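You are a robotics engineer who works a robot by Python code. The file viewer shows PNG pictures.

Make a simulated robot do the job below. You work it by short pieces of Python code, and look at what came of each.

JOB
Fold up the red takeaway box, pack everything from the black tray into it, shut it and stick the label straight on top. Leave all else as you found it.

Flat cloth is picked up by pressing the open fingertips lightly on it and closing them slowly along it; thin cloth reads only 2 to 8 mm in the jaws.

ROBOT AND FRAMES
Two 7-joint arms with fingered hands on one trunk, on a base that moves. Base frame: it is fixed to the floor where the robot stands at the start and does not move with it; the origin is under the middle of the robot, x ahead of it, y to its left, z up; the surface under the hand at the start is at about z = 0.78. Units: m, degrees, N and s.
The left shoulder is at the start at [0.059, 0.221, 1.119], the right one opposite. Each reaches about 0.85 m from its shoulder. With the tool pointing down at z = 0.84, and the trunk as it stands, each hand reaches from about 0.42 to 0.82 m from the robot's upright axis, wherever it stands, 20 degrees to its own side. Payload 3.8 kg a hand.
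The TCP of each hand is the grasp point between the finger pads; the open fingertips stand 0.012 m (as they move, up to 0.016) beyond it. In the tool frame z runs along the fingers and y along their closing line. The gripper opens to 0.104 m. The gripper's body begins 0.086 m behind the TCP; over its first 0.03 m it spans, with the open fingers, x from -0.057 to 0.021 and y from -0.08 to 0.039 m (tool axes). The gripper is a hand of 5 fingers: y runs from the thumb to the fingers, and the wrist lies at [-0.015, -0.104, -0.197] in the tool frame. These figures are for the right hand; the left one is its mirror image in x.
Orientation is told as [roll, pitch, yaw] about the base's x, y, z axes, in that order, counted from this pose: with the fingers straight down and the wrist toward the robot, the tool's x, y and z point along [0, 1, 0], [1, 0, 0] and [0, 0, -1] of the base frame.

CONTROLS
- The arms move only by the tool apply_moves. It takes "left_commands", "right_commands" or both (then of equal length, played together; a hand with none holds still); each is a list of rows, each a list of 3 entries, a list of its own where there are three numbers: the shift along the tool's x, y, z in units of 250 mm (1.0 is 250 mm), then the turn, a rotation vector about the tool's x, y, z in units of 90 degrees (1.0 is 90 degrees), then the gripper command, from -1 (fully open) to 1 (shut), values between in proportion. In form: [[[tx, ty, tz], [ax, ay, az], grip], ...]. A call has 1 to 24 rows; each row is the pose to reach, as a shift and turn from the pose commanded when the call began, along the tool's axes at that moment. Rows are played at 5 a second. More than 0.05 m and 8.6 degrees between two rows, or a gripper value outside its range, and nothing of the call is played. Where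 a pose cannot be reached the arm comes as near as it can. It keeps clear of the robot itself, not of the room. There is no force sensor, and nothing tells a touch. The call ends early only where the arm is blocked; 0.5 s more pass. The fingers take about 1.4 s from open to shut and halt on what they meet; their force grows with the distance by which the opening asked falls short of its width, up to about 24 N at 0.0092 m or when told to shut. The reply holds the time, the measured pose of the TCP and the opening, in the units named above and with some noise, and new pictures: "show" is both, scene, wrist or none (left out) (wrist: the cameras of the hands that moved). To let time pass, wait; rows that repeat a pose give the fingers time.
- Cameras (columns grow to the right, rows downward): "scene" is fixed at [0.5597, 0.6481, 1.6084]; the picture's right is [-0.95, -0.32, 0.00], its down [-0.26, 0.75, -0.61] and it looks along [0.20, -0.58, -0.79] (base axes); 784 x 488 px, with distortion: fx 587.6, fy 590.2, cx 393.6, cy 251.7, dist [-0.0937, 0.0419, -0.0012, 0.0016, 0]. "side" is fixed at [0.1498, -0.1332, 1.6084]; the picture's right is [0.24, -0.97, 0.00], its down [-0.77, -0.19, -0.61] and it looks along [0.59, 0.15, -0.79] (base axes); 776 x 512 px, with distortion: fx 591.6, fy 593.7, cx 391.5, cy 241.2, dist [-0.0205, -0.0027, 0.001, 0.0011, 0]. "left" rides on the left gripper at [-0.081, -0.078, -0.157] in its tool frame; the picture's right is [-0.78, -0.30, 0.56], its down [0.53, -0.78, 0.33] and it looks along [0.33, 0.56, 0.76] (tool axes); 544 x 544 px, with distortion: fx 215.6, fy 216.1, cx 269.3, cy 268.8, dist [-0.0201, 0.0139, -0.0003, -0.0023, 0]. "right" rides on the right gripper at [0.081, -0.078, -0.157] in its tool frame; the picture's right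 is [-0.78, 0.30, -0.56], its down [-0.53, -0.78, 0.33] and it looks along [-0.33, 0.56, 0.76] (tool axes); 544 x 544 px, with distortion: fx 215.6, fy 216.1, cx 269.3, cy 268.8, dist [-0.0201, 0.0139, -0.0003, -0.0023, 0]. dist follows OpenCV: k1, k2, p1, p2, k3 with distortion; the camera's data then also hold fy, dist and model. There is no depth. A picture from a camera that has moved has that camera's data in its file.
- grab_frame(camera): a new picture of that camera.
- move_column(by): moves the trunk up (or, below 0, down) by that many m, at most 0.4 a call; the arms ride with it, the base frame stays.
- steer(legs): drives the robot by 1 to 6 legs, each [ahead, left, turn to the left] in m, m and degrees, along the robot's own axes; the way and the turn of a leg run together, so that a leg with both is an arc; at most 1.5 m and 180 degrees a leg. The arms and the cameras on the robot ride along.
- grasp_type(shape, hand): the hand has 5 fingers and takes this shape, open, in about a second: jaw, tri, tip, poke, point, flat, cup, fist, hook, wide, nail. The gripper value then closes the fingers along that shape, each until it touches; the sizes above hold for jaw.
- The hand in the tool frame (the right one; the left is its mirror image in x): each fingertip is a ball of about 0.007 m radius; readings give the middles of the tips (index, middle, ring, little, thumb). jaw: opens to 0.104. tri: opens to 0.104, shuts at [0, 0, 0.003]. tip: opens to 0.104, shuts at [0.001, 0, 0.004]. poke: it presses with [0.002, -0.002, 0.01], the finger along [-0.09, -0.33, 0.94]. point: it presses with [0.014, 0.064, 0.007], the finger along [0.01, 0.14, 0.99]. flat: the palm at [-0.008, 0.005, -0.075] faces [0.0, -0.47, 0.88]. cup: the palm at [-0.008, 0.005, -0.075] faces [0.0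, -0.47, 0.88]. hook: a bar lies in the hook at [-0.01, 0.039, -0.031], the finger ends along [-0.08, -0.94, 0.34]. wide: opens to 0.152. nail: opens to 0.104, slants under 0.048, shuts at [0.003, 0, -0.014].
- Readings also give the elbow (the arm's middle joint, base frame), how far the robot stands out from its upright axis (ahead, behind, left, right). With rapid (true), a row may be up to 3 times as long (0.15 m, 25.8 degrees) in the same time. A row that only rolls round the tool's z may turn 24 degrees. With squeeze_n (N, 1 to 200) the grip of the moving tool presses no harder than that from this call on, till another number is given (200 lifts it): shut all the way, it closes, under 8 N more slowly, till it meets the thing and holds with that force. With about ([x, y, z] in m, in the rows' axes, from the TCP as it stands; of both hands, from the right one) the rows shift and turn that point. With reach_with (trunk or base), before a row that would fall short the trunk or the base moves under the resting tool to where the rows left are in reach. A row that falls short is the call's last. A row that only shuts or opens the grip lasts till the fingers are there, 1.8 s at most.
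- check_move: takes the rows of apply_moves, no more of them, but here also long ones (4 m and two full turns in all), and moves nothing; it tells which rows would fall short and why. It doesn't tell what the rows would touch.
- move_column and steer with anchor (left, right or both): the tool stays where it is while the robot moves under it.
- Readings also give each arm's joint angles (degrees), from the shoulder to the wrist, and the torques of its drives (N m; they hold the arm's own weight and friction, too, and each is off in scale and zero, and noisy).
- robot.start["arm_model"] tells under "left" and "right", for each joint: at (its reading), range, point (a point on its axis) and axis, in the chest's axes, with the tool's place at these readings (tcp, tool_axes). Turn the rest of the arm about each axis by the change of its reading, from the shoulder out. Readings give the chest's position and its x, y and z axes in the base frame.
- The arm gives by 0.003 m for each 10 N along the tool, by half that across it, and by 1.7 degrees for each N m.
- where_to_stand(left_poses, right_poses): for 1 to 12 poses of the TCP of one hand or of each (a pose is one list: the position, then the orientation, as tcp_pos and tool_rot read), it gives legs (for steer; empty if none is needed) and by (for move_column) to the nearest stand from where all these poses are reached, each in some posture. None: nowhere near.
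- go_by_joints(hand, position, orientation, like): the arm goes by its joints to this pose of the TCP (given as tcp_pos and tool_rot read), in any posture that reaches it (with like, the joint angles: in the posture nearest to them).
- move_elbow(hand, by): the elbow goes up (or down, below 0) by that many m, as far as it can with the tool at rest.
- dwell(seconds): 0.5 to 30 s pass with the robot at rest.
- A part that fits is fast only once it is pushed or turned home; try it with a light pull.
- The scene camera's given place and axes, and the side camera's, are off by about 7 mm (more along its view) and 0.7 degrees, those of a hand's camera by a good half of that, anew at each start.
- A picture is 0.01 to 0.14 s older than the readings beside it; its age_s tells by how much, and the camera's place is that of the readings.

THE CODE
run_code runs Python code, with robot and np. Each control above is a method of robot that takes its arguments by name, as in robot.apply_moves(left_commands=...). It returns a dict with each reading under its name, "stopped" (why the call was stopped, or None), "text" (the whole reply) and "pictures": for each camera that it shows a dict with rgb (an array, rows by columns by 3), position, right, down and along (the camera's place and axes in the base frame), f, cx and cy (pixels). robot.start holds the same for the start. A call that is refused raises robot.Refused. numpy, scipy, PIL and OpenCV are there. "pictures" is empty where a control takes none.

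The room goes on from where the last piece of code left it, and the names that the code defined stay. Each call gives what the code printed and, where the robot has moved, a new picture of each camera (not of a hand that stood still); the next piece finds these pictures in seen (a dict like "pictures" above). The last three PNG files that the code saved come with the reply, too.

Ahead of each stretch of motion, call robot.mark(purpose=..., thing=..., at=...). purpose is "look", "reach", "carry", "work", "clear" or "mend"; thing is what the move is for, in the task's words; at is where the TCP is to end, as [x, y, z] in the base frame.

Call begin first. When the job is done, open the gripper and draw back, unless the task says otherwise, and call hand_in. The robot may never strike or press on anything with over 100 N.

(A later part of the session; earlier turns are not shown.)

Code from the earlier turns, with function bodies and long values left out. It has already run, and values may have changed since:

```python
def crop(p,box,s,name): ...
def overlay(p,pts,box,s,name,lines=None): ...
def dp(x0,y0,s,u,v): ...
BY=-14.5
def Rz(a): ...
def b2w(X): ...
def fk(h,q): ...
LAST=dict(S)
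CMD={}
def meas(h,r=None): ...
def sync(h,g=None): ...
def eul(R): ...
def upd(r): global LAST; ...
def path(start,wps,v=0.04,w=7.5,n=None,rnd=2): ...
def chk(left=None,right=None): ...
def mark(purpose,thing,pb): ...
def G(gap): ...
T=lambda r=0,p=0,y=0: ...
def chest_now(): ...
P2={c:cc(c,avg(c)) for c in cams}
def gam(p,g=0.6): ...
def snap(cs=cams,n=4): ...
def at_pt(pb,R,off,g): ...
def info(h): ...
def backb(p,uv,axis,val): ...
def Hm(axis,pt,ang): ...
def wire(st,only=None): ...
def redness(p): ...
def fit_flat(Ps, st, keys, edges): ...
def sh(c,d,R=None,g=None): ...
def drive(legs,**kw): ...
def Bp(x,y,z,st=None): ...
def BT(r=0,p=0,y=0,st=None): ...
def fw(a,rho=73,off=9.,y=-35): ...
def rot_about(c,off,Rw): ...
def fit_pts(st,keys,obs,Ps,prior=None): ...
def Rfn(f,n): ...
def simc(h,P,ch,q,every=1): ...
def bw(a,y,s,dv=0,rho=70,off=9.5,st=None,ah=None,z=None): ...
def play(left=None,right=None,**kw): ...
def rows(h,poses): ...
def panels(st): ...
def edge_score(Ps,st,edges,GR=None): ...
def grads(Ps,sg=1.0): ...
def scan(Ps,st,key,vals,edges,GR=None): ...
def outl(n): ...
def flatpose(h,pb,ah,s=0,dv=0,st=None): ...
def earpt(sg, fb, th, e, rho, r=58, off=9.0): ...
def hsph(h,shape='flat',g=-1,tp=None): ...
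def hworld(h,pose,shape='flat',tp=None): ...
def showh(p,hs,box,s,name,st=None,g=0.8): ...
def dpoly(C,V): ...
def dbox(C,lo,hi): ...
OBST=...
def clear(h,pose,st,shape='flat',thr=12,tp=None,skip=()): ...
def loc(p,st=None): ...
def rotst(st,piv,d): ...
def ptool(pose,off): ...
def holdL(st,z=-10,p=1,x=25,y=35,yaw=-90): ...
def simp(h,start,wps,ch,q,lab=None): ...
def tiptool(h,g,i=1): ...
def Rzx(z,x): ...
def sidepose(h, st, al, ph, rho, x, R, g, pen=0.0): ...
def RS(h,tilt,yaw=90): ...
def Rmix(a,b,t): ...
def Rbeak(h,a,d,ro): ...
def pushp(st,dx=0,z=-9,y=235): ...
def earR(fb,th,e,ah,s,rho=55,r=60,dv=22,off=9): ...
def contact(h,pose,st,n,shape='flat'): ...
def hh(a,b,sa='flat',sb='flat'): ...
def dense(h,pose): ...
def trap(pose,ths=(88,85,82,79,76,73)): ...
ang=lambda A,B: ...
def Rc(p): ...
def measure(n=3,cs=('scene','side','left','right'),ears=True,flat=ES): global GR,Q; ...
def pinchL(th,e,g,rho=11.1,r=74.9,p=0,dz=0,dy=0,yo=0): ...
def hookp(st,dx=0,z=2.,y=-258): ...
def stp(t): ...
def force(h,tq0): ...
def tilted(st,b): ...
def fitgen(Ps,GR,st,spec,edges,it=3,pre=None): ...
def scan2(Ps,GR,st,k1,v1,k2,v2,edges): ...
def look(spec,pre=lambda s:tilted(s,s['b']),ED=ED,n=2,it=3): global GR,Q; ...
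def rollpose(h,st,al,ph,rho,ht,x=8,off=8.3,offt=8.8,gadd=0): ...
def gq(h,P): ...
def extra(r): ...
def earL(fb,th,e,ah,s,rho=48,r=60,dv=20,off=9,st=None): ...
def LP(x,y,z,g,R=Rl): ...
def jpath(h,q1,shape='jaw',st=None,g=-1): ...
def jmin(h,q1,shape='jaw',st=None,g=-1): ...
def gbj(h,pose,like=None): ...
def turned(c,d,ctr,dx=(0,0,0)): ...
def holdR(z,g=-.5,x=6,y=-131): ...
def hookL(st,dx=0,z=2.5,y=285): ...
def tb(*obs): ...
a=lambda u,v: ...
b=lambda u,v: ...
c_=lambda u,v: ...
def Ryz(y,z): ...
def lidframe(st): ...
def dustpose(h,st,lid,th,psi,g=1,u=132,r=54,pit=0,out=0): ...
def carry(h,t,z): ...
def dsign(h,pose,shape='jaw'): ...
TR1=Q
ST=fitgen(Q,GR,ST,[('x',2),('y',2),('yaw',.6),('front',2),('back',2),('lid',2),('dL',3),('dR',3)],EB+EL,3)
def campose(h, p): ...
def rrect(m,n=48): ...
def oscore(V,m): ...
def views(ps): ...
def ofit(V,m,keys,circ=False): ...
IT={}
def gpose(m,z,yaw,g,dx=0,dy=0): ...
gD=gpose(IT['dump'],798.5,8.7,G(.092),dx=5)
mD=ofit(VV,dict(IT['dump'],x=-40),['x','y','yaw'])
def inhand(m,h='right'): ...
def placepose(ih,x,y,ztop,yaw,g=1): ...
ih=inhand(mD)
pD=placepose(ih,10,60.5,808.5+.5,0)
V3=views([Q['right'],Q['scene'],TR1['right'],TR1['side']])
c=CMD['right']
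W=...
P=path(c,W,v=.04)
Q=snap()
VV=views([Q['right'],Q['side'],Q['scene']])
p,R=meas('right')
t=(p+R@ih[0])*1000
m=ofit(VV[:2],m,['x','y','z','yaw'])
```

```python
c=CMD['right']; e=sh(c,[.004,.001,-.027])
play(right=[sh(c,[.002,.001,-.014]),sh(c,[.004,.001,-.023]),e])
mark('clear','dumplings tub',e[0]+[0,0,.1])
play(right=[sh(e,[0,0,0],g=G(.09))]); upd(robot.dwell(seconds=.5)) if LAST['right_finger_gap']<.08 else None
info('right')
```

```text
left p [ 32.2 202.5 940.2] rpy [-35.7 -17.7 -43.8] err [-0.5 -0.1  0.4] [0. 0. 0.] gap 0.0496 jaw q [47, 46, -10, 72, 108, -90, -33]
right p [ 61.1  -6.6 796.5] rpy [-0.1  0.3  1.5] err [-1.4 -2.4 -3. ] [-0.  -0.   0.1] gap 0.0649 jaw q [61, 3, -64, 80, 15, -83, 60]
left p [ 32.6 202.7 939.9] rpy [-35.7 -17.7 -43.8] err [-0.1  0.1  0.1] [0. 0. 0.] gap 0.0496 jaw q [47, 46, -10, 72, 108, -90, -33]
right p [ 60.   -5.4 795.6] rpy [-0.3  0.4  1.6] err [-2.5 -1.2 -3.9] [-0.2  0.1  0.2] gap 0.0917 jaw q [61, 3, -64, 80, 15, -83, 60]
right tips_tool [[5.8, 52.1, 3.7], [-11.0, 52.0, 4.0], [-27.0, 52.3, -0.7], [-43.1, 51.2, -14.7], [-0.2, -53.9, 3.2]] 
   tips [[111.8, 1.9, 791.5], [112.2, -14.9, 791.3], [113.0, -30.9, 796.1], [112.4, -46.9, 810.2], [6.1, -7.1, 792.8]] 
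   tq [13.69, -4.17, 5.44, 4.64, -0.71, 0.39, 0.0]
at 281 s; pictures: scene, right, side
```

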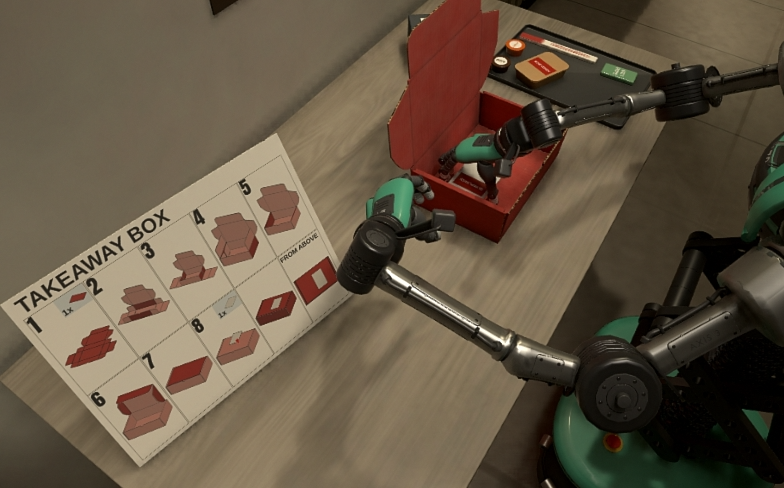

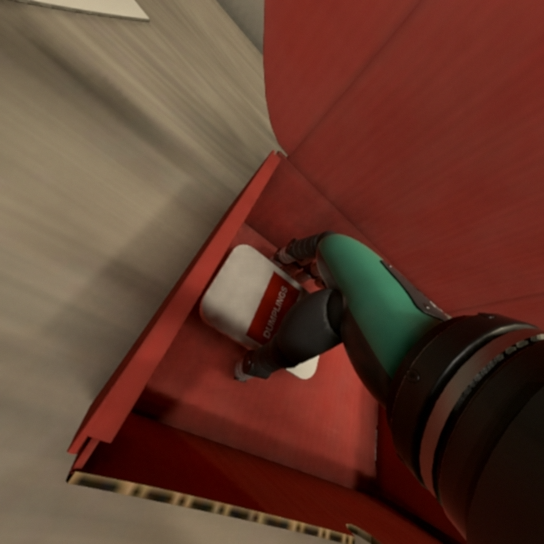

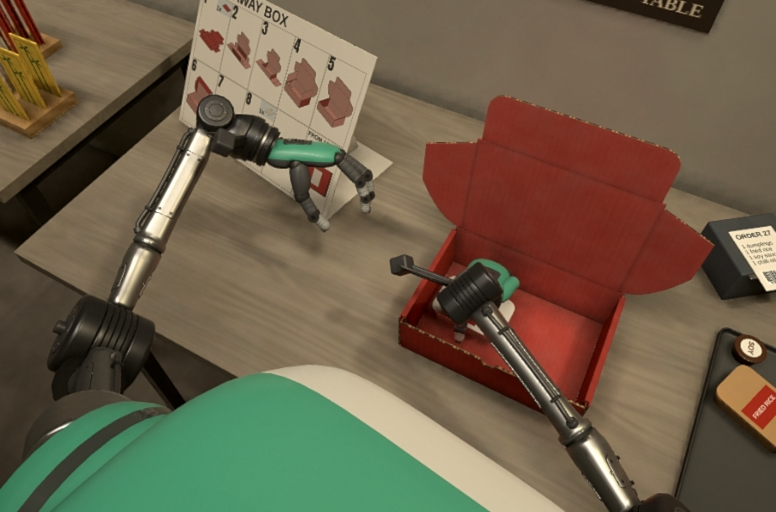

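```python
c=CMD['right']; CMD['right']=(c[0]+np.array([-.0022,-.0015,-.0033]),c[1],c[2]); c=CMD['right']
OBST['food']=([0.03,-0.58,0.78],[0.22,-0.37,0.809])
gR=gpose(IT['rice'],797.5,-24,G(.092),dx=5)
W=[sh(c,[0,0,.065]),sh(c,[-.005,-.025,.11]),(np.array([.05,-.24,.905]),T(0,0,-8),c[2]),(np.array([.065,-.36,.895]),T(0,0,-18),c[2]),sh(gR,[0,0,.07]),sh(gR,[0,0,.02])]
P=path(c,W,v=.042)+[sh(gR,[0,0,.006]),gR]; P=[(p,R,c[2]) for p,R,g in P]
print(len(P),[clear('right',w,ST,'jaw',thr=10,skip=('food','tray','table','base')) for w in P])
simp('right',c,W+[gR],chest_now(),LAST['right_joint angles'])
cl=[clear('right',w,ST,'jaw',thr=6,skip=('food','tray','table','base')) for w in P]
if not any(cl):
    mark('reach','fried rice tub',gR[0]); play(right=P)
    Q=snap(); VV=views([Q['right'],Q['side'],Q['scene']])
    IT['dumpB']=ofit(VV[1:],dict(mD,x=58,y=-6,z=809,yaw=0),['x','y','z','yaw']); m=IT['dumpB']; print(loc(np.array([m['x'],m['y'],m['z']])/1000))
    overlay(gam(Q['side'],.8),[],(380,200,660,440),3.5,'b.png',lines=[b2w(rrect(m))]+[b2w(l) for l in wire(ST,None)]);
    overlay(gam(Q['right'],.8),[],(100,140,400,440),3,'a.png',lines=[b2w(rrect(IT['rice']))])
```

```text
16 [{}, {}, {}, {}, {}, {}, {}, {}, {}, {}, {}, {}, {}, {}, {}, {}]
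  r 0 [ 60  -6 861] [ 66   3 -61  84  19 -91  58] e0.0/0.0 elb [-0.2  -0.3   0.97] wr [-0.04 -0.02  1.06]
  r 1 [ 55 -31 906] [ 68   6 -57  90  22 -97  56] e0.0/0.0 elb [-0.19 -0.32  0.98] wr [-0.05 -0.05  1.1 ]
  r 2 [  50 -240  905] [ 57  36 -43 112  30 -96  53] e0.0/0.0 elb [-0.25 -0.47  0.97] wr [-0.06 -0.24  1.1 ]
  r 3 [  65 -360  895] [ 51  48 -34 109  34 -90  52] e0.0/0.0 elb [-0.29 -0.52  0.98] wr [-0.04 -0.34  1.09]
  r 4 [ 100 -426  867] [ 51  49 -33  97  32 -83  49] e0.0/0.0 elb [-0.29 -0.52  0.98] wr [-0.   -0.4   1.06]
  r 5 [ 100 -426  818] [ 47  48 -35  94  29 -77  51] e0.0/0.0 elb [-0.3  -0.52  0.97] wr [-0.   -0.4   1.01]
  r 6 [ 100 -426  798] [ 45  47 -36  93  28 -74  52] e0.0/0.0 elb [-0.31 -0.52  0.96] wr [-0.   -0.4   0.99]
left p [ 32.6 202.6 939.9] rpy [-35.7 -17.7 -43.8] err [-0.1 -0.   0.1] [0. 0. 0.] gap 0.0496 jaw q [47, 46, -10, 72, 108, -90, -32]
right p [ 100.9 -427.4  798.7] rpy [ -0.4  -0.1 -23.5] err [ 0.9 -1.3  1.2] [-0.4  0.1  0.5] gap 0.091 jaw q [47, 49, -39, 92, 30, -73, 52]
{'x': 57.1, 'y': -6.6, 'z': 810.0, 'yaw': -1.8, 'a': 77.2, 'b': 116.9, 'rc': 16.6} 43.5
[ 9.61345084 60.02174216 28.49969869]
at 285 s; pictures: scene, right, side, b.png, a.png
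```

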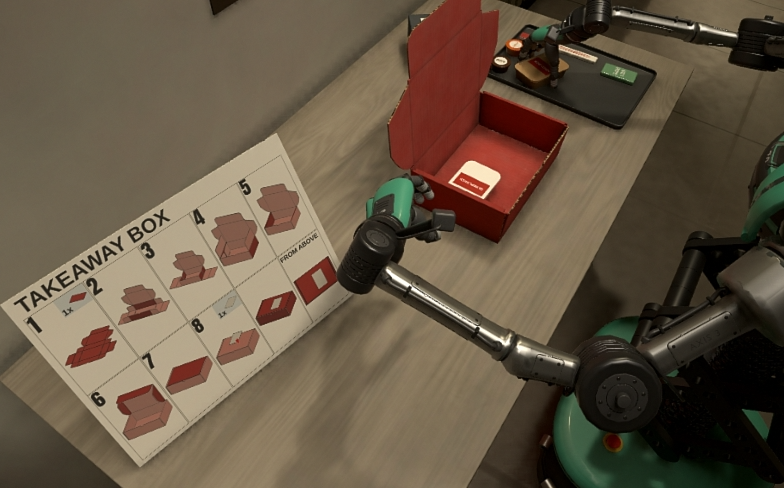

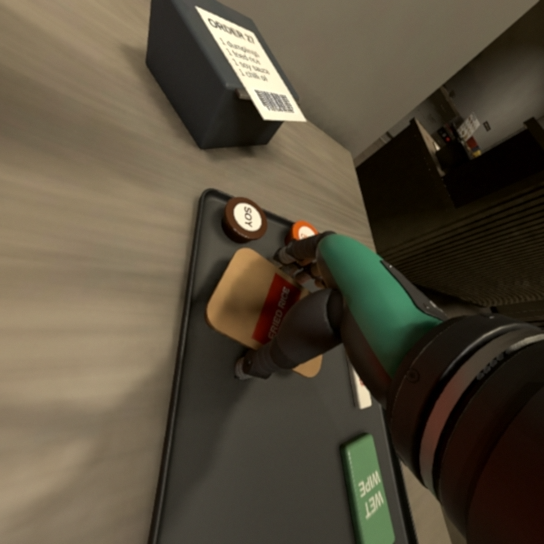

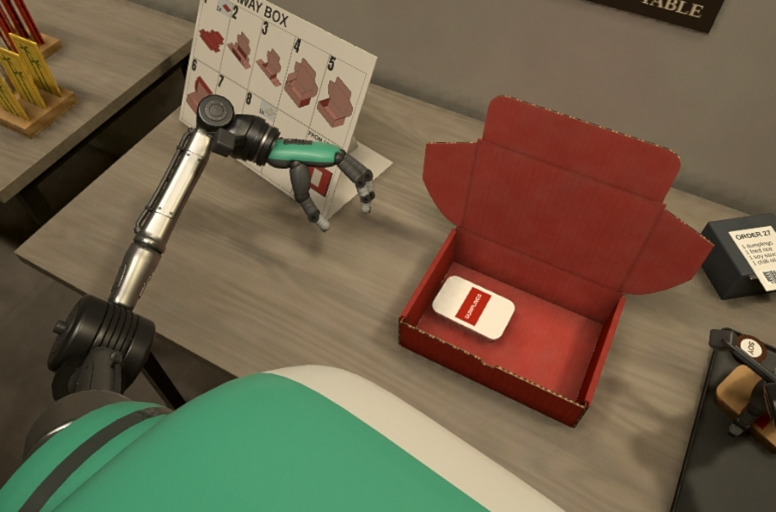

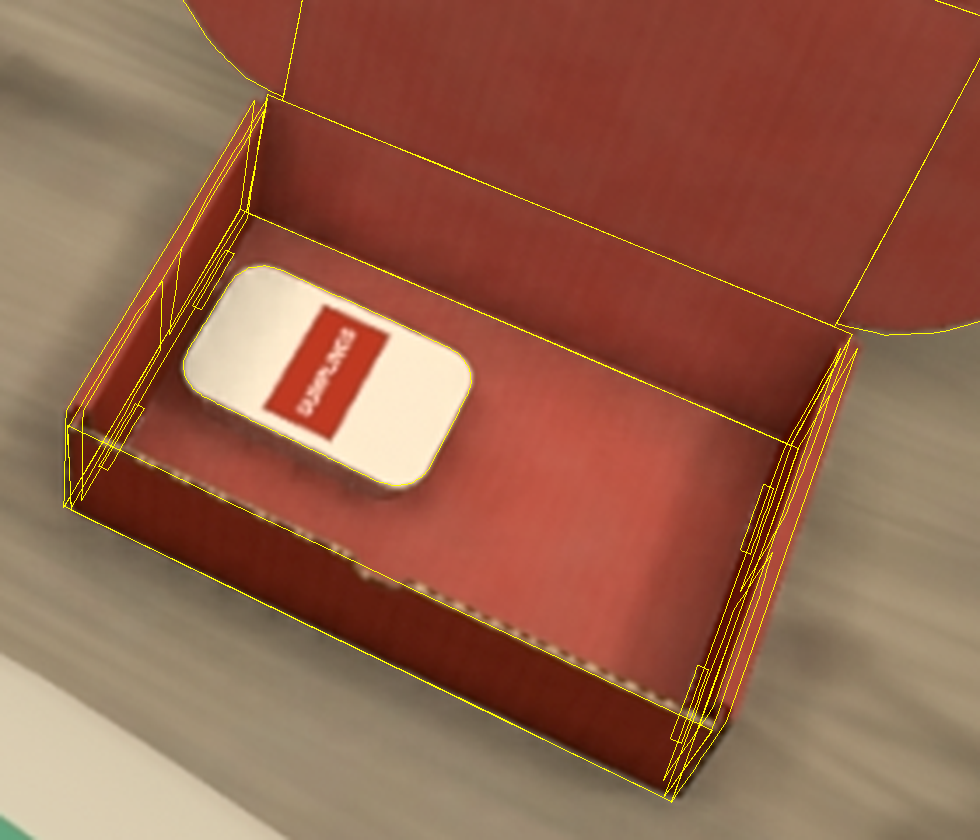

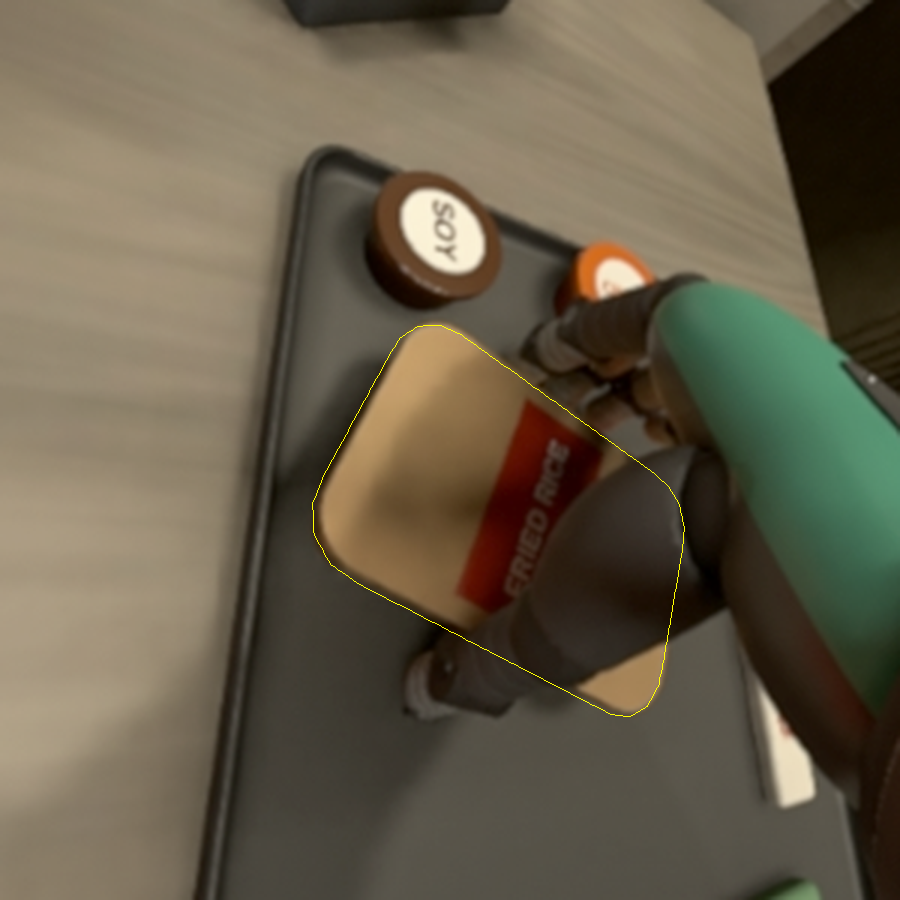

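```python
TR2=Q
play(right=[sh(gR,[0,0,0],g=1)],squeeze_n=10); info('right')
Q=snap(['right','scene','side']); VV=views([Q['right'],Q['scene'],Q['side']])
mR=ofit(VV,IT['rice'],['x','y','yaw']); ihR=inhand(mR); print(np.round(ihR[0]*1000,1))
overlay(gam(Q['right'],.8),[],(100,140,400,440),3,'a.png',lines=[b2w(rrect(mR))])
pR=placepose(ihR,12,-60.5,809.0,-1); print(np.round(loc(pR[0]),1),np.round(eul(pR[1]),1),clear('right',sh(pR,[0,0,0],g=G(.09)),ST,'jaw',thr=25))
c=CMD['right']
W=[sh(c,[0,0,.05]),(np.array([.06,-.39,.90]),Rmix(c[1],pR[1],.3),1),(np.array([pR[0][0]-.008,-.25,.91]),Rmix(c[1],pR[1],.8),1),sh(pR,[0,0,.115]),sh(pR,[0,0,.06]),sh(pR,[0,0,.036])]
P=path(c,W,v=.038); print(len(P)); print([clear('right',w,ST,'jaw',thr=10,skip=('food','tray')) for w in P]); print(np.round([loc(w[0]) for w in P]))
```

```text
left p [ 32.7 202.5 939.8] rpy [-35.7 -17.7 -43.8] err [ 0.  -0.1  0. ] [0. 0. 0.] gap 0.0496 jaw q [47, 46, -10, 72, 108, -90, -32]
right p [ 101.  -427.6  798.7] rpy [ -0.4  -0.2 -23.5] err [ 0.9 -1.5  1.2] [-0.4 -0.   0.5] gap 0.0704 jaw q [47, 49, -39, 92, 30, -73, 52]
right tips_tool [[5.9, 36.1, 4.0], [-11.1, 35.4, 3.7], [-27.1, 35.1, 0.1], [-41.0, 43.2, -12.1], [0.1, -49.3, 2.9]] 
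   tips [[136.4, -436.7, 794.8], [129.0, -452.0, 795.2], [122.4, -466.5, 798.9], [124.3, -482.4, 811.2], [55.8, -407.9, 795.6]] 
   tq [12.46, 4.33, 6.89, 3.27, -0.49, 0.39, -0.01]
{'x': 96.8, 'y': -431.3, 'z': 808.9, 'yaw': -25.5, 'a': 77.2, 'b': 117.3, 'rc': 16.1} 33.0
[ -5.1  -2.3 -10.1]
[ 14.3 -55.4  17.3] [-0.4 -0.2  0.6] {'base': 'middle 5', 'back': 'middle 9', 'lid': 'middle 23', 'iR': 'palm 23', 'table': 'middle 8'}
12
[{}, {}, {}, {}, {}, {}, {}, {}, {}, {}, {}, {}]
[[  54. -358.   53.]
 [  40. -346.   85.]
 [  23. -323.  108.]
 [  14. -289.  119.]
 [  11. -252.  124.]
 [   9. -215.  126.]
 [   9. -177.  128.]
 [  10. -140.  130.]
 [  12. -103.  131.]
 [  14.  -67.  123.]
 [  14.  -55.   91.]
 [  14.  -55.   53.]]
at 286 s; pictures: scene, right, side, a.png
```

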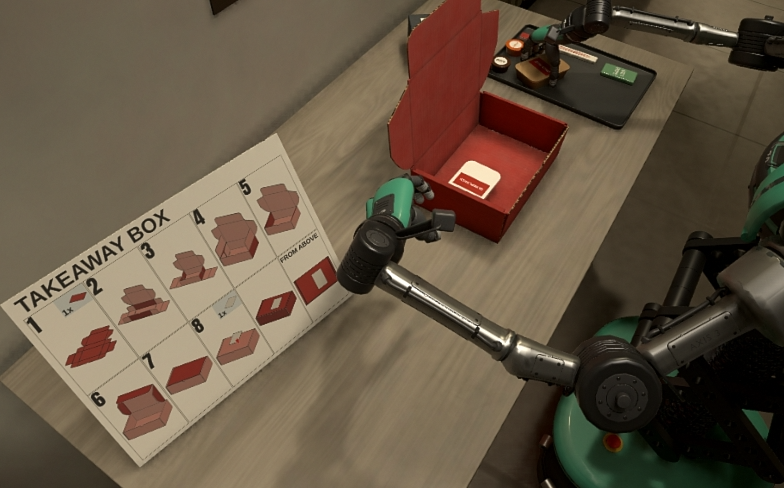

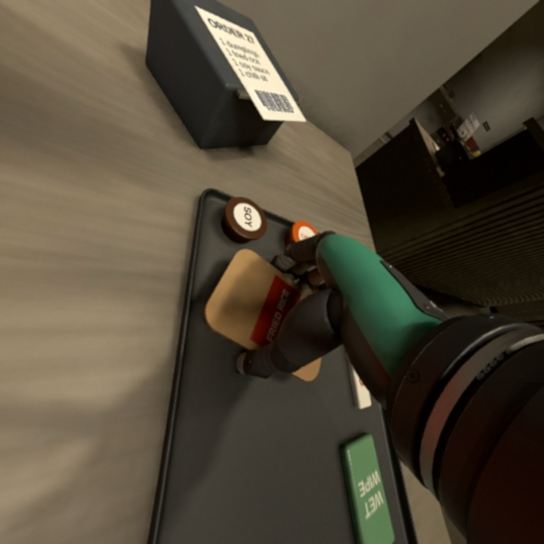

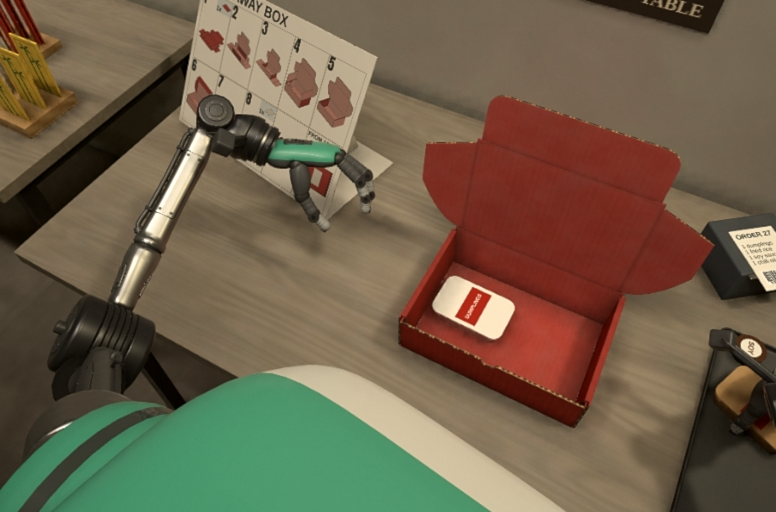

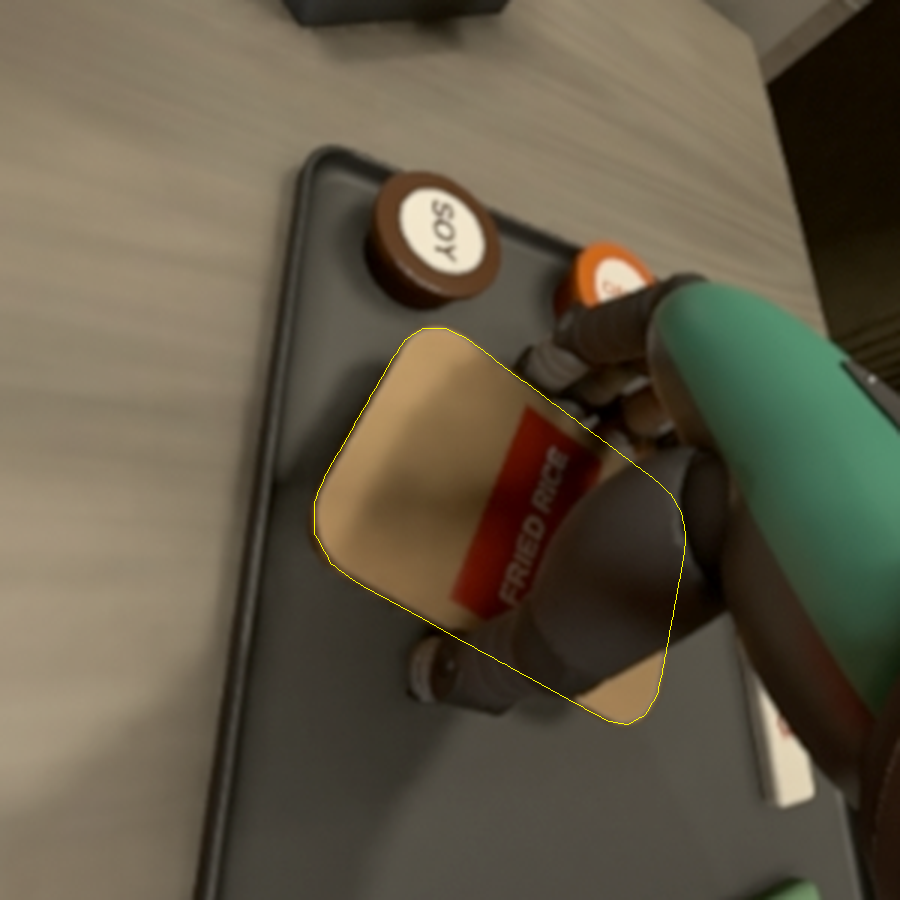

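```python
W[3]=sh(pR,[0,.006,.115])
P=path(c,W,v=.038)
mark('carry','fried rice tub',pR[0]); play(right=P)
Q=snap(); VV=views([Q['right'],Q['side'],Q['scene']])
def held(ih,m0):
    p,R=meas('right'); t=(p+R@ih[0])*1000; Rm=R@ih[1]; return dict(m0,x=t[0],y=t[1],z=t[2],yaw=np.degrees(np.arctan2(Rm[1,0],Rm[0,0])))
def mloc(m): return np.round(loc(np.array([m['x'],m['y'],m['z']])/1000),1)
m=held(ihR,mR); print(mloc(m),m['yaw'])
m2=ofit(VV,m,['x','y','z','yaw']); print(mloc(m2))
overlay(gam(Q['right'],.8),[],(100,100,420,420),3,'a.png',lines=[b2w(rrect(m)),b2w(rrect(IT['dumpB']))])
overlay(gam(Q['scene'],.8),[],(420,60,600,240),5,'b.png',lines=[b2w(rrect(m)),b2w(rrect(IT['dumpB']))]);
```

```text
left p [ 32.8 202.6 939.7] rpy [-35.7 -17.7 -43.8] err [ 0.1 -0.1 -0.1] [0. 0. 0.] gap 0.0496 jaw q [47, 46, -10, 72, 108, -90, -33]
right p [  60.6 -119.8  831.6] rpy [-0.6 -0.2  1.1] err [-0.5  2.3 -3.2] [-0.2 -0.   0.5] gap 0.0673 jaw q [60, 22, -58, 99, 23, -86, 55]
[ 11.6 -58.2  60.3] -0.8649467090455298
{'x': 56.2, 'y': -128.0, 'z': 841.5, 'yaw': -2.6, 'a': 77.2, 'b': 117.3, 'rc': 16.1} 29.5
[  9.4 -61.4  60. ]
at 289 s; pictures: scene, right, side, a.png, b.png
```

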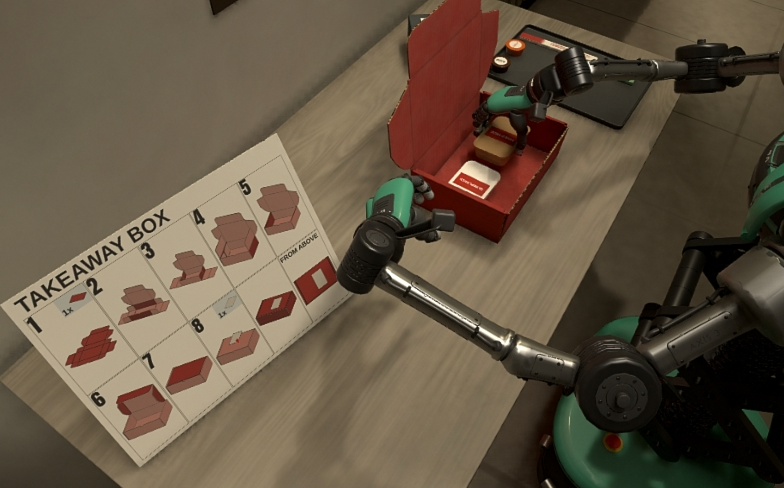

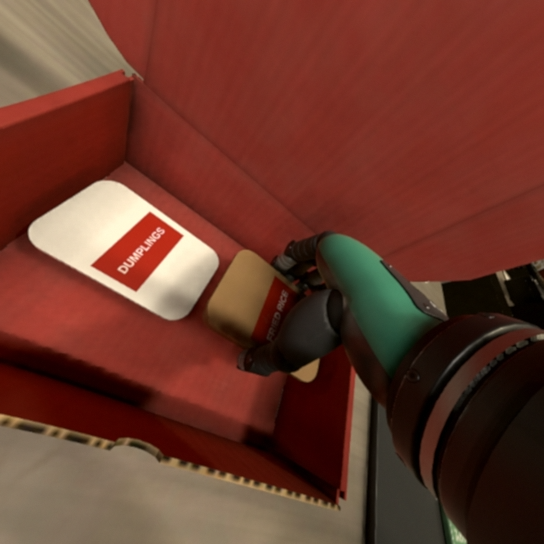

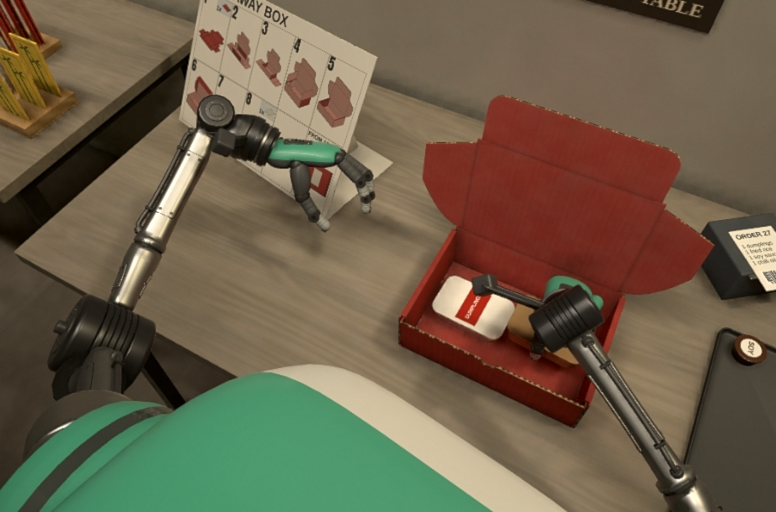

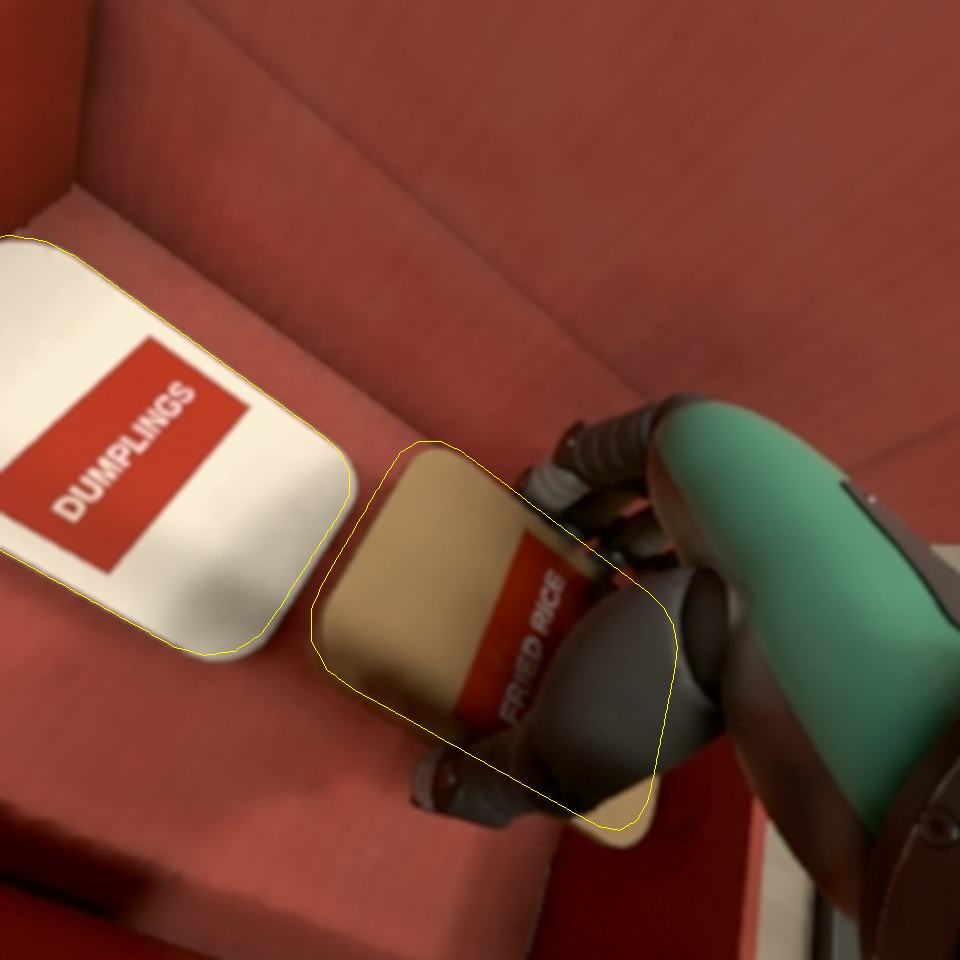

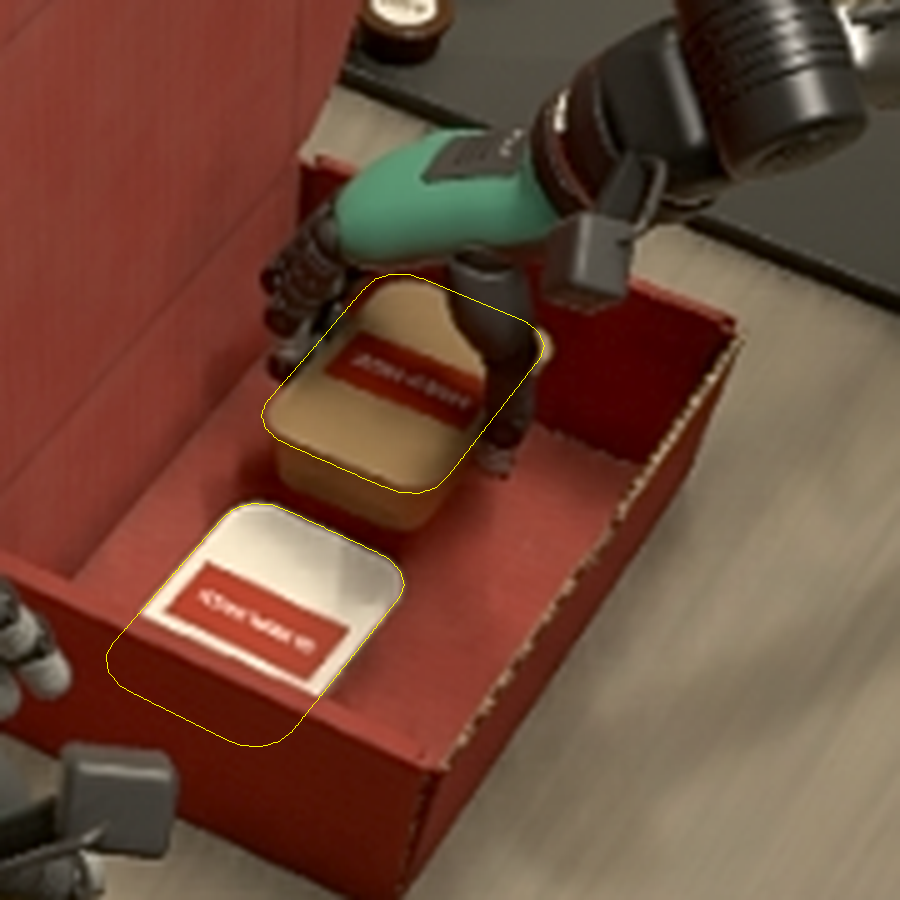

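```python
c=CMD['right']; e=(c[0]+np.array([.001,0,-.032]),Rz(.8)@c[1],1)
play(right=[sh(c,[0,0,-.016]),(c[0]+np.array([.001,0,-.027]),e[1],1),e])
mark('clear','fried rice tub',e[0]+[0,0,.1])
play(right=[sh(e,[0,0,0],g=G(.09))]); upd(robot.dwell(seconds=.5)) if LAST['right_finger_gap']<.08 else None
def wp(p,yaw,r=0,pt=0): return [float(a) for a in b2w(np.array(p))]+[r,pt,yaw+BY]
print(robot.where_to_stand(right_poses=[wp([.19,-.403,.797],90),wp([.19,-.485,.797],90),wp([.19,-.485,.88],90),wp([.103,-.552,.80],90),wp([-.058,-.539,.8],90),wp([-.009,-.02,.8],90),wp([-.009,-.11,.8],90),wp([.06,-.066,.83],0)])['text'])
r=chk(right=[sh(e,[0,0,.11]),(np.array([.19,-.485,.88]),T(0,0,90),0),(np.array([.19,-.485,.797]),T(0,0,90),0)])
A_=robot.start['arm_model']['right']; pts=np.array(A_['point']); print(np.linalg.norm(np.diff(pts,axis=0),axis=1), fk('right',np.array([0,0,0,5,0,0,0.]))[2])
```

```text
left p [ 32.8 202.8 939.8] rpy [-35.7 -17.7 -43.8] err [0.1 0.1 0. ] [0. 0. 0.] gap 0.0496 jaw q [47, 46, -10, 72, 108, -90, -33]
right p [  61.3 -121.9  800.4] rpy [-0.5 -0.   1.5] err [-0.8  0.2 -2.4] [-0.1  0.2  0.1] gap 0.0673 jaw q [57, 22, -59, 96, 21, -82, 55]
left p [ 32.6 202.7 939.8] rpy [-35.7 -17.7 -43.8] err [-0.1  0.1  0. ] [0. 0. 0.] gap 0.0496 jaw q [47, 46, -10, 72, 108, -90, -33]
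right p [  60.6 -121.1  801. ] rpy [-0.6  0.   1.5] err [-1.5  1.1 -1.8] [-0.2  0.2  0.1] gap 0.0919 jaw q [57, 22, -59, 96, 21, -82, 55]
legs: [[0.15, -0.15, 0.0]]
by: -0.1
right hand would fall short: row 2, 3 (row 2: the arm is stretched; short by 0.085 m and 19.0 degrees; no clear posture reaches the last pose from here; it does with the base 0.1 m ahead and 0.0 to the left and the trunk moved by -0.15; with reach_with the robot looks for a place from which the rows are in reach)
right fingertips at the last pose, as now bent (base frame): [[0.675, -0.587, 0.794], [0.691, -0.591, 0.794], [0.708, -0.596, 0.797], [0.721, -0.599, 0.814], [0.655, -0.691, 0.795]]
[0.069      0.08763167 0.20657643 0.10898101 0.22308969 0.05497063] [[ 0.0397     -0.152       0.0002    ]
 [ 0.03969671 -0.221       0.00020083]
 [ 0.03976475 -0.22099898 -0.08743081]
 [ 0.06940716 -0.22102807 -0.29186943]
 [ 0.04916881 -0.22099217 -0.39895476]
 [ 0.06866973 -0.22104948 -0.62119049]
 [ 0.07344124 -0.22101347 -0.67595363]]
at 291 s; pictures: scene, right, side
```

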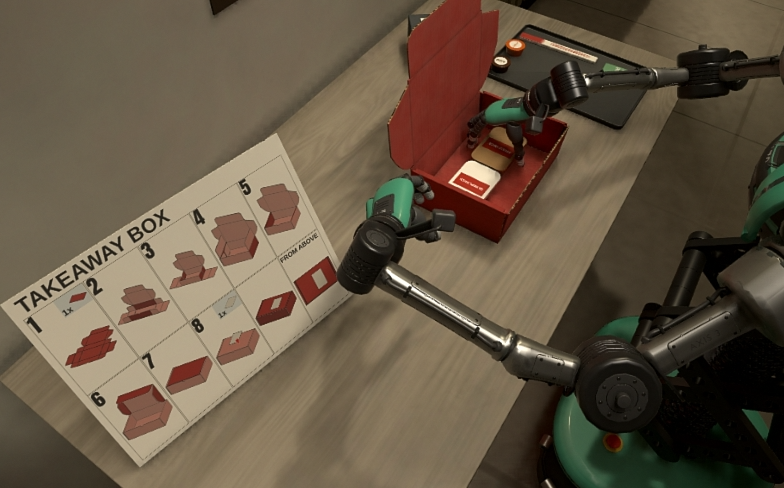

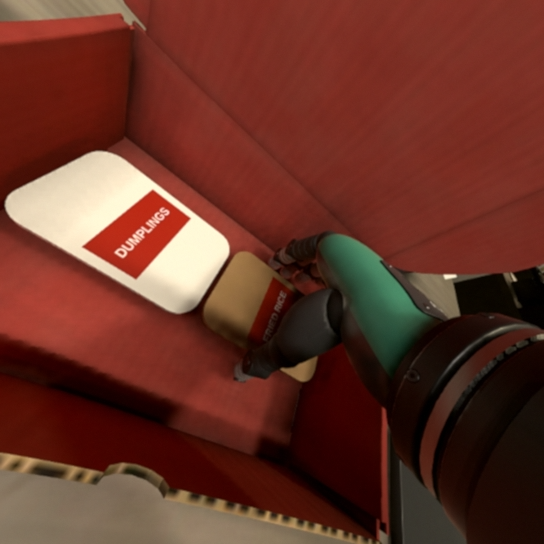

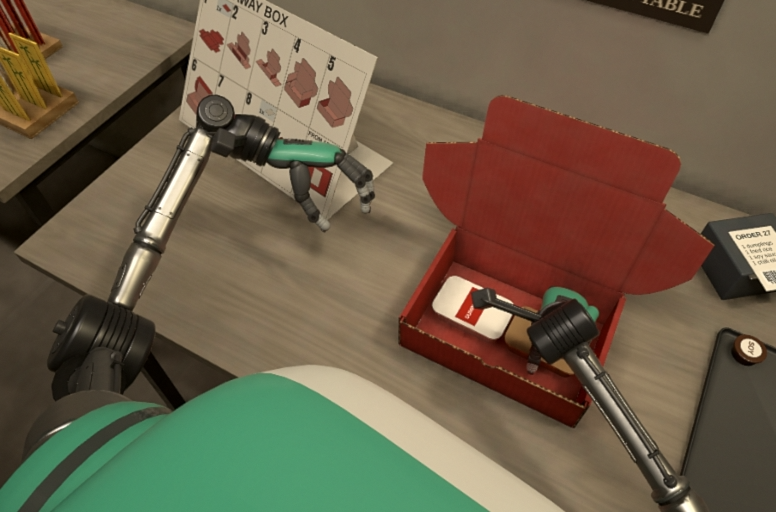

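```python
crop(gam(TR2['right'],.55),(180,175,330,275),7,'a.png')
crop(gam(TR2['side'],.55) if False else gam(TR1['side'],.55),(700,315,776,385),12,'b.png')
crop(gam(P2['scene'],.55),(475,15,555,85),12,'c.png')
```

```text
at 291 s; pictures: a.png, b.png, c.png
```

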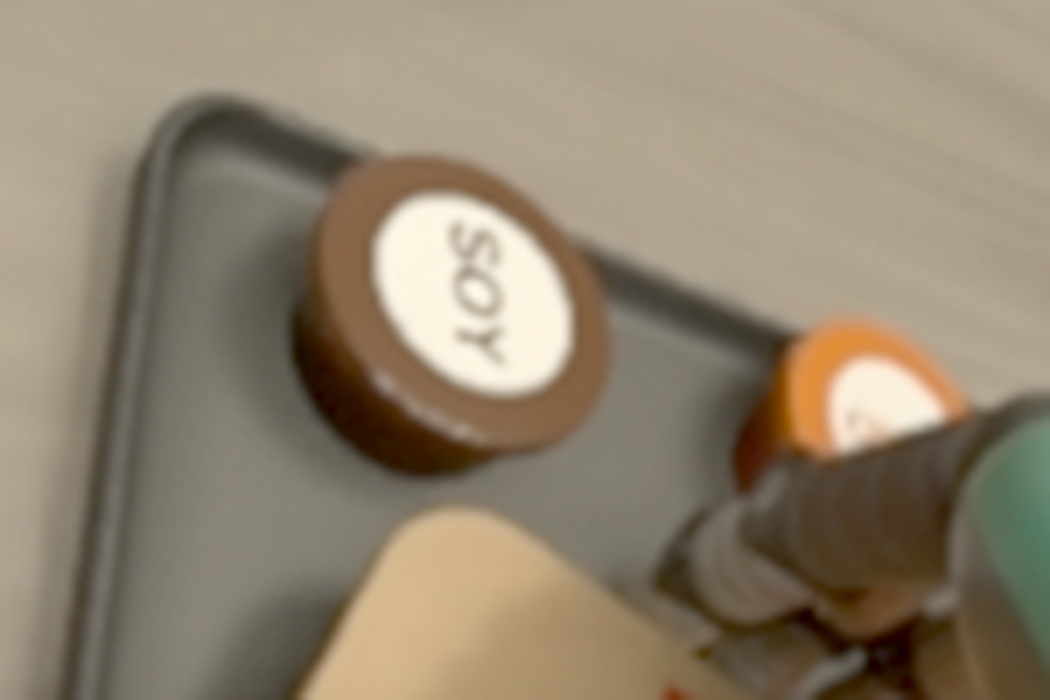

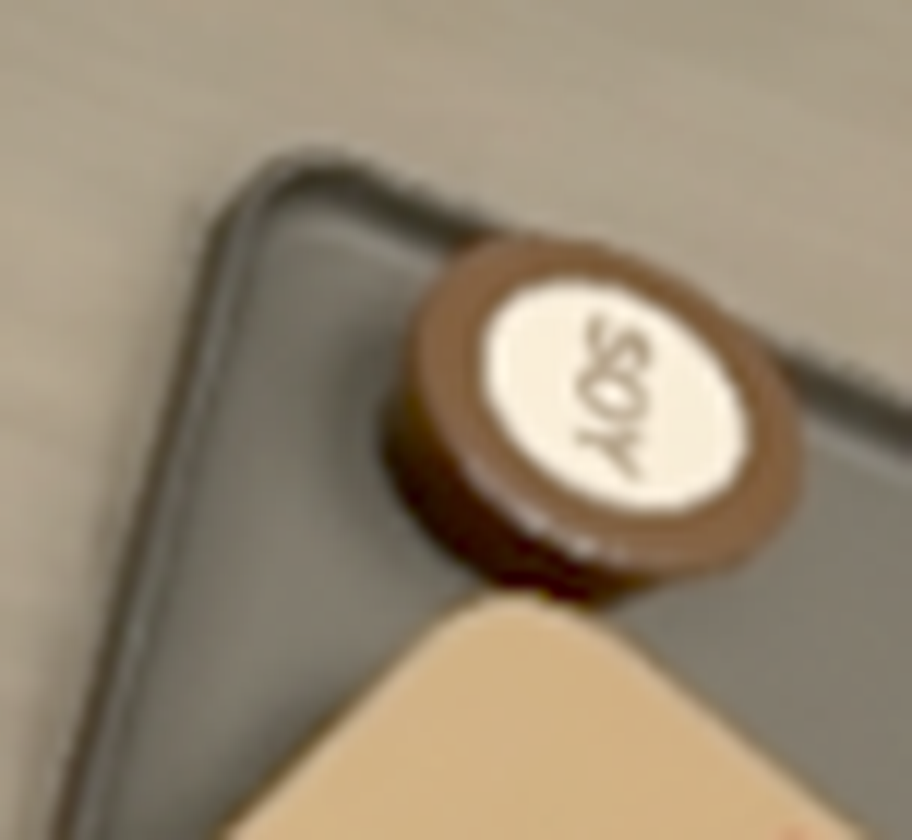

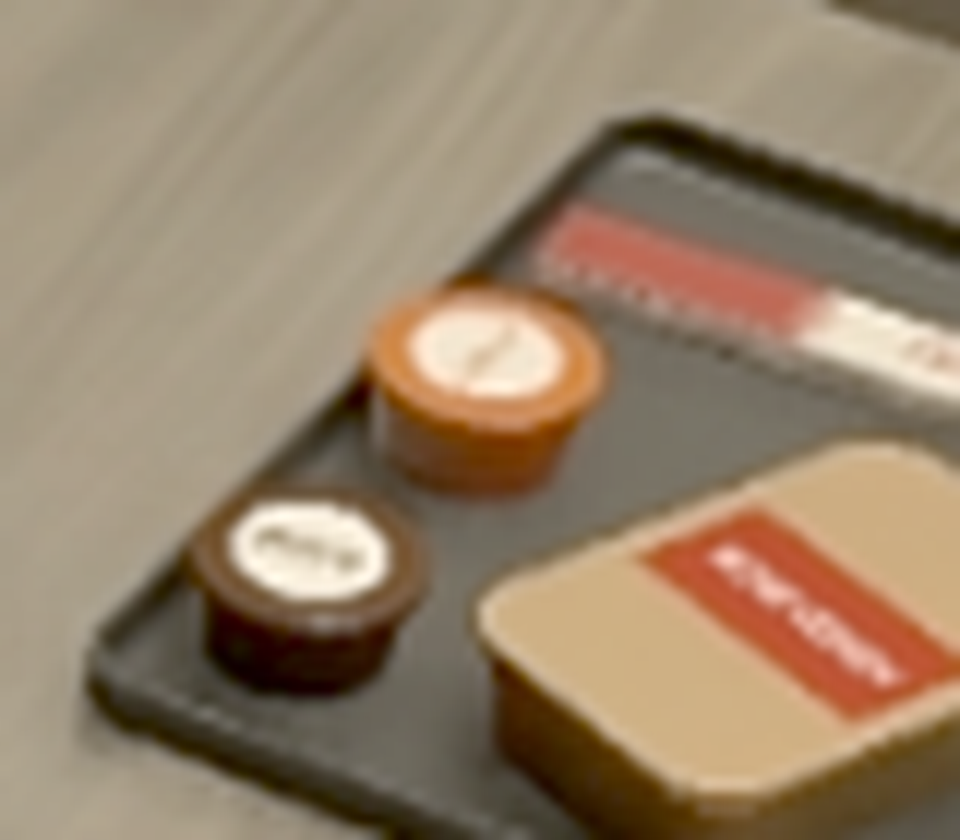

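```python
ra=lambda u,v:(TR2['right'],dp(180,175,7,u,v)); sb=lambda u,v:(TR1['side'],dp(700,315,12,u,v)); scn=lambda u,v:(P2['scene'],dp(475,15,12,u,v))
print('corner top'); tb(ra(172,118),sb(270,178),scn(100,660))
print('soy centre'); tb(ra(472,294),sb(616,394),scn(310,550))
for z in (.780,.783,.788,.792):
    print(z,'back rim top',[np.round(backb(*o,2,z)*1000,1)[:2].tolist() for o in (ra(700,287),sb(860,378),scn(310,425))],'| foot',[np.round(backb(*o,2,z)*1000,1)[:2].tolist() for o in (ra(690,345),sb(860,450))])
    print(z,'left rim top',[np.round(backb(*o,2,z)*1000,1)[:2].tolist() for o in (ra(112,450),sb(140,560),scn(260,735))])
    print(z,'far rim top',np.round(backb(*scn(820,170),2,z)*1000,1)[:2],'foot',np.round(backb(*scn(800,210),2,z)*1000,1)[:2])
Vc=views([TR2['right'],TR1['side'],P2['scene']])
m=ofit(Vc,dict(IT['soy'],a=30.7),['x','y','z'],True)
top=dict(m,a=47,b=47,rc=23.4); bot=dict(m,a=38,b=38,rc=18.9,z=782)
overlay(gam(TR2['right'],.55),[],(180,175,330,275),7,'a.png',lines=[b2w(rrect(top)),b2w(rrect(bot))])
overlay(gam(P2['scene'],.55),[],(475,15,555,85),12,'c.png',lines=[b2w(rrect(top)),b2w(rrect(bot))]);
```

```text
corner top
[ 213.1 -364.1  790.4] [[-0.3, -1.0], [0.8, -0.1], [0.3, 0.6]]
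soy centre
[ 189.8 -403.3  803.8] [[-0.5, -0.5], [0.2, 0.4], [-0.0, -0.1]]
0.78 back rim top [[227.9, -463.8], [226.2, -439.4], [221.4, -475.4]] | foot [[214.4, -460.6], [215.4, -440.7]]
0.78 left rim top [[164.8, -363.7], [155.8, -360.8], [183.0, -375.2]]
0.78 far rim top [ 172.3 -623.4] foot [ 169.6 -606.6]
0.783 back rim top [[225.1, -461.3], [223.9, -438.2], [219.7, -471.1]] | foot [[211.8, -458.2], [213.0, -439.5]]
0.783 left rim top [[163.1, -362.9], [153.7, -359.9], [181.5, -371.2]]
0.783 far rim top [ 170.8 -618.5] foot [ 168.1 -601.8]
0.788 back rim top [[220.5, -457.3], [219.9, -436.3], [217.0, -463.9]] | foot [[207.6, -454.2], [209.1, -437.5]]
0.788 left rim top [[160.3, -361.7], [150.1, -358.5], [179.0, -364.6]]
0.788 far rim top [ 168.3 -610.4] foot [ 165.7 -593.8]
0.792 back rim top [[216.8, -454.0], [216.7, -434.7], [214.8, -458.1]] | foot [[204.2, -451.0], [206.0, -436.0]]
0.792 left rim top [[158.0, -360.7], [147.3, -357.3], [176.9, -359.3]]
0.792 far rim top [ 166.4 -604. ] foot [ 163.8 -587.4]
{'x': 189.8, 'y': -403.7, 'z': 803.8, 'yaw': 0.0, 'a': 30.7, 'b': 30.7, 'rc': 15.3} 80.9
at 291 s; pictures: a.png, c.png
```

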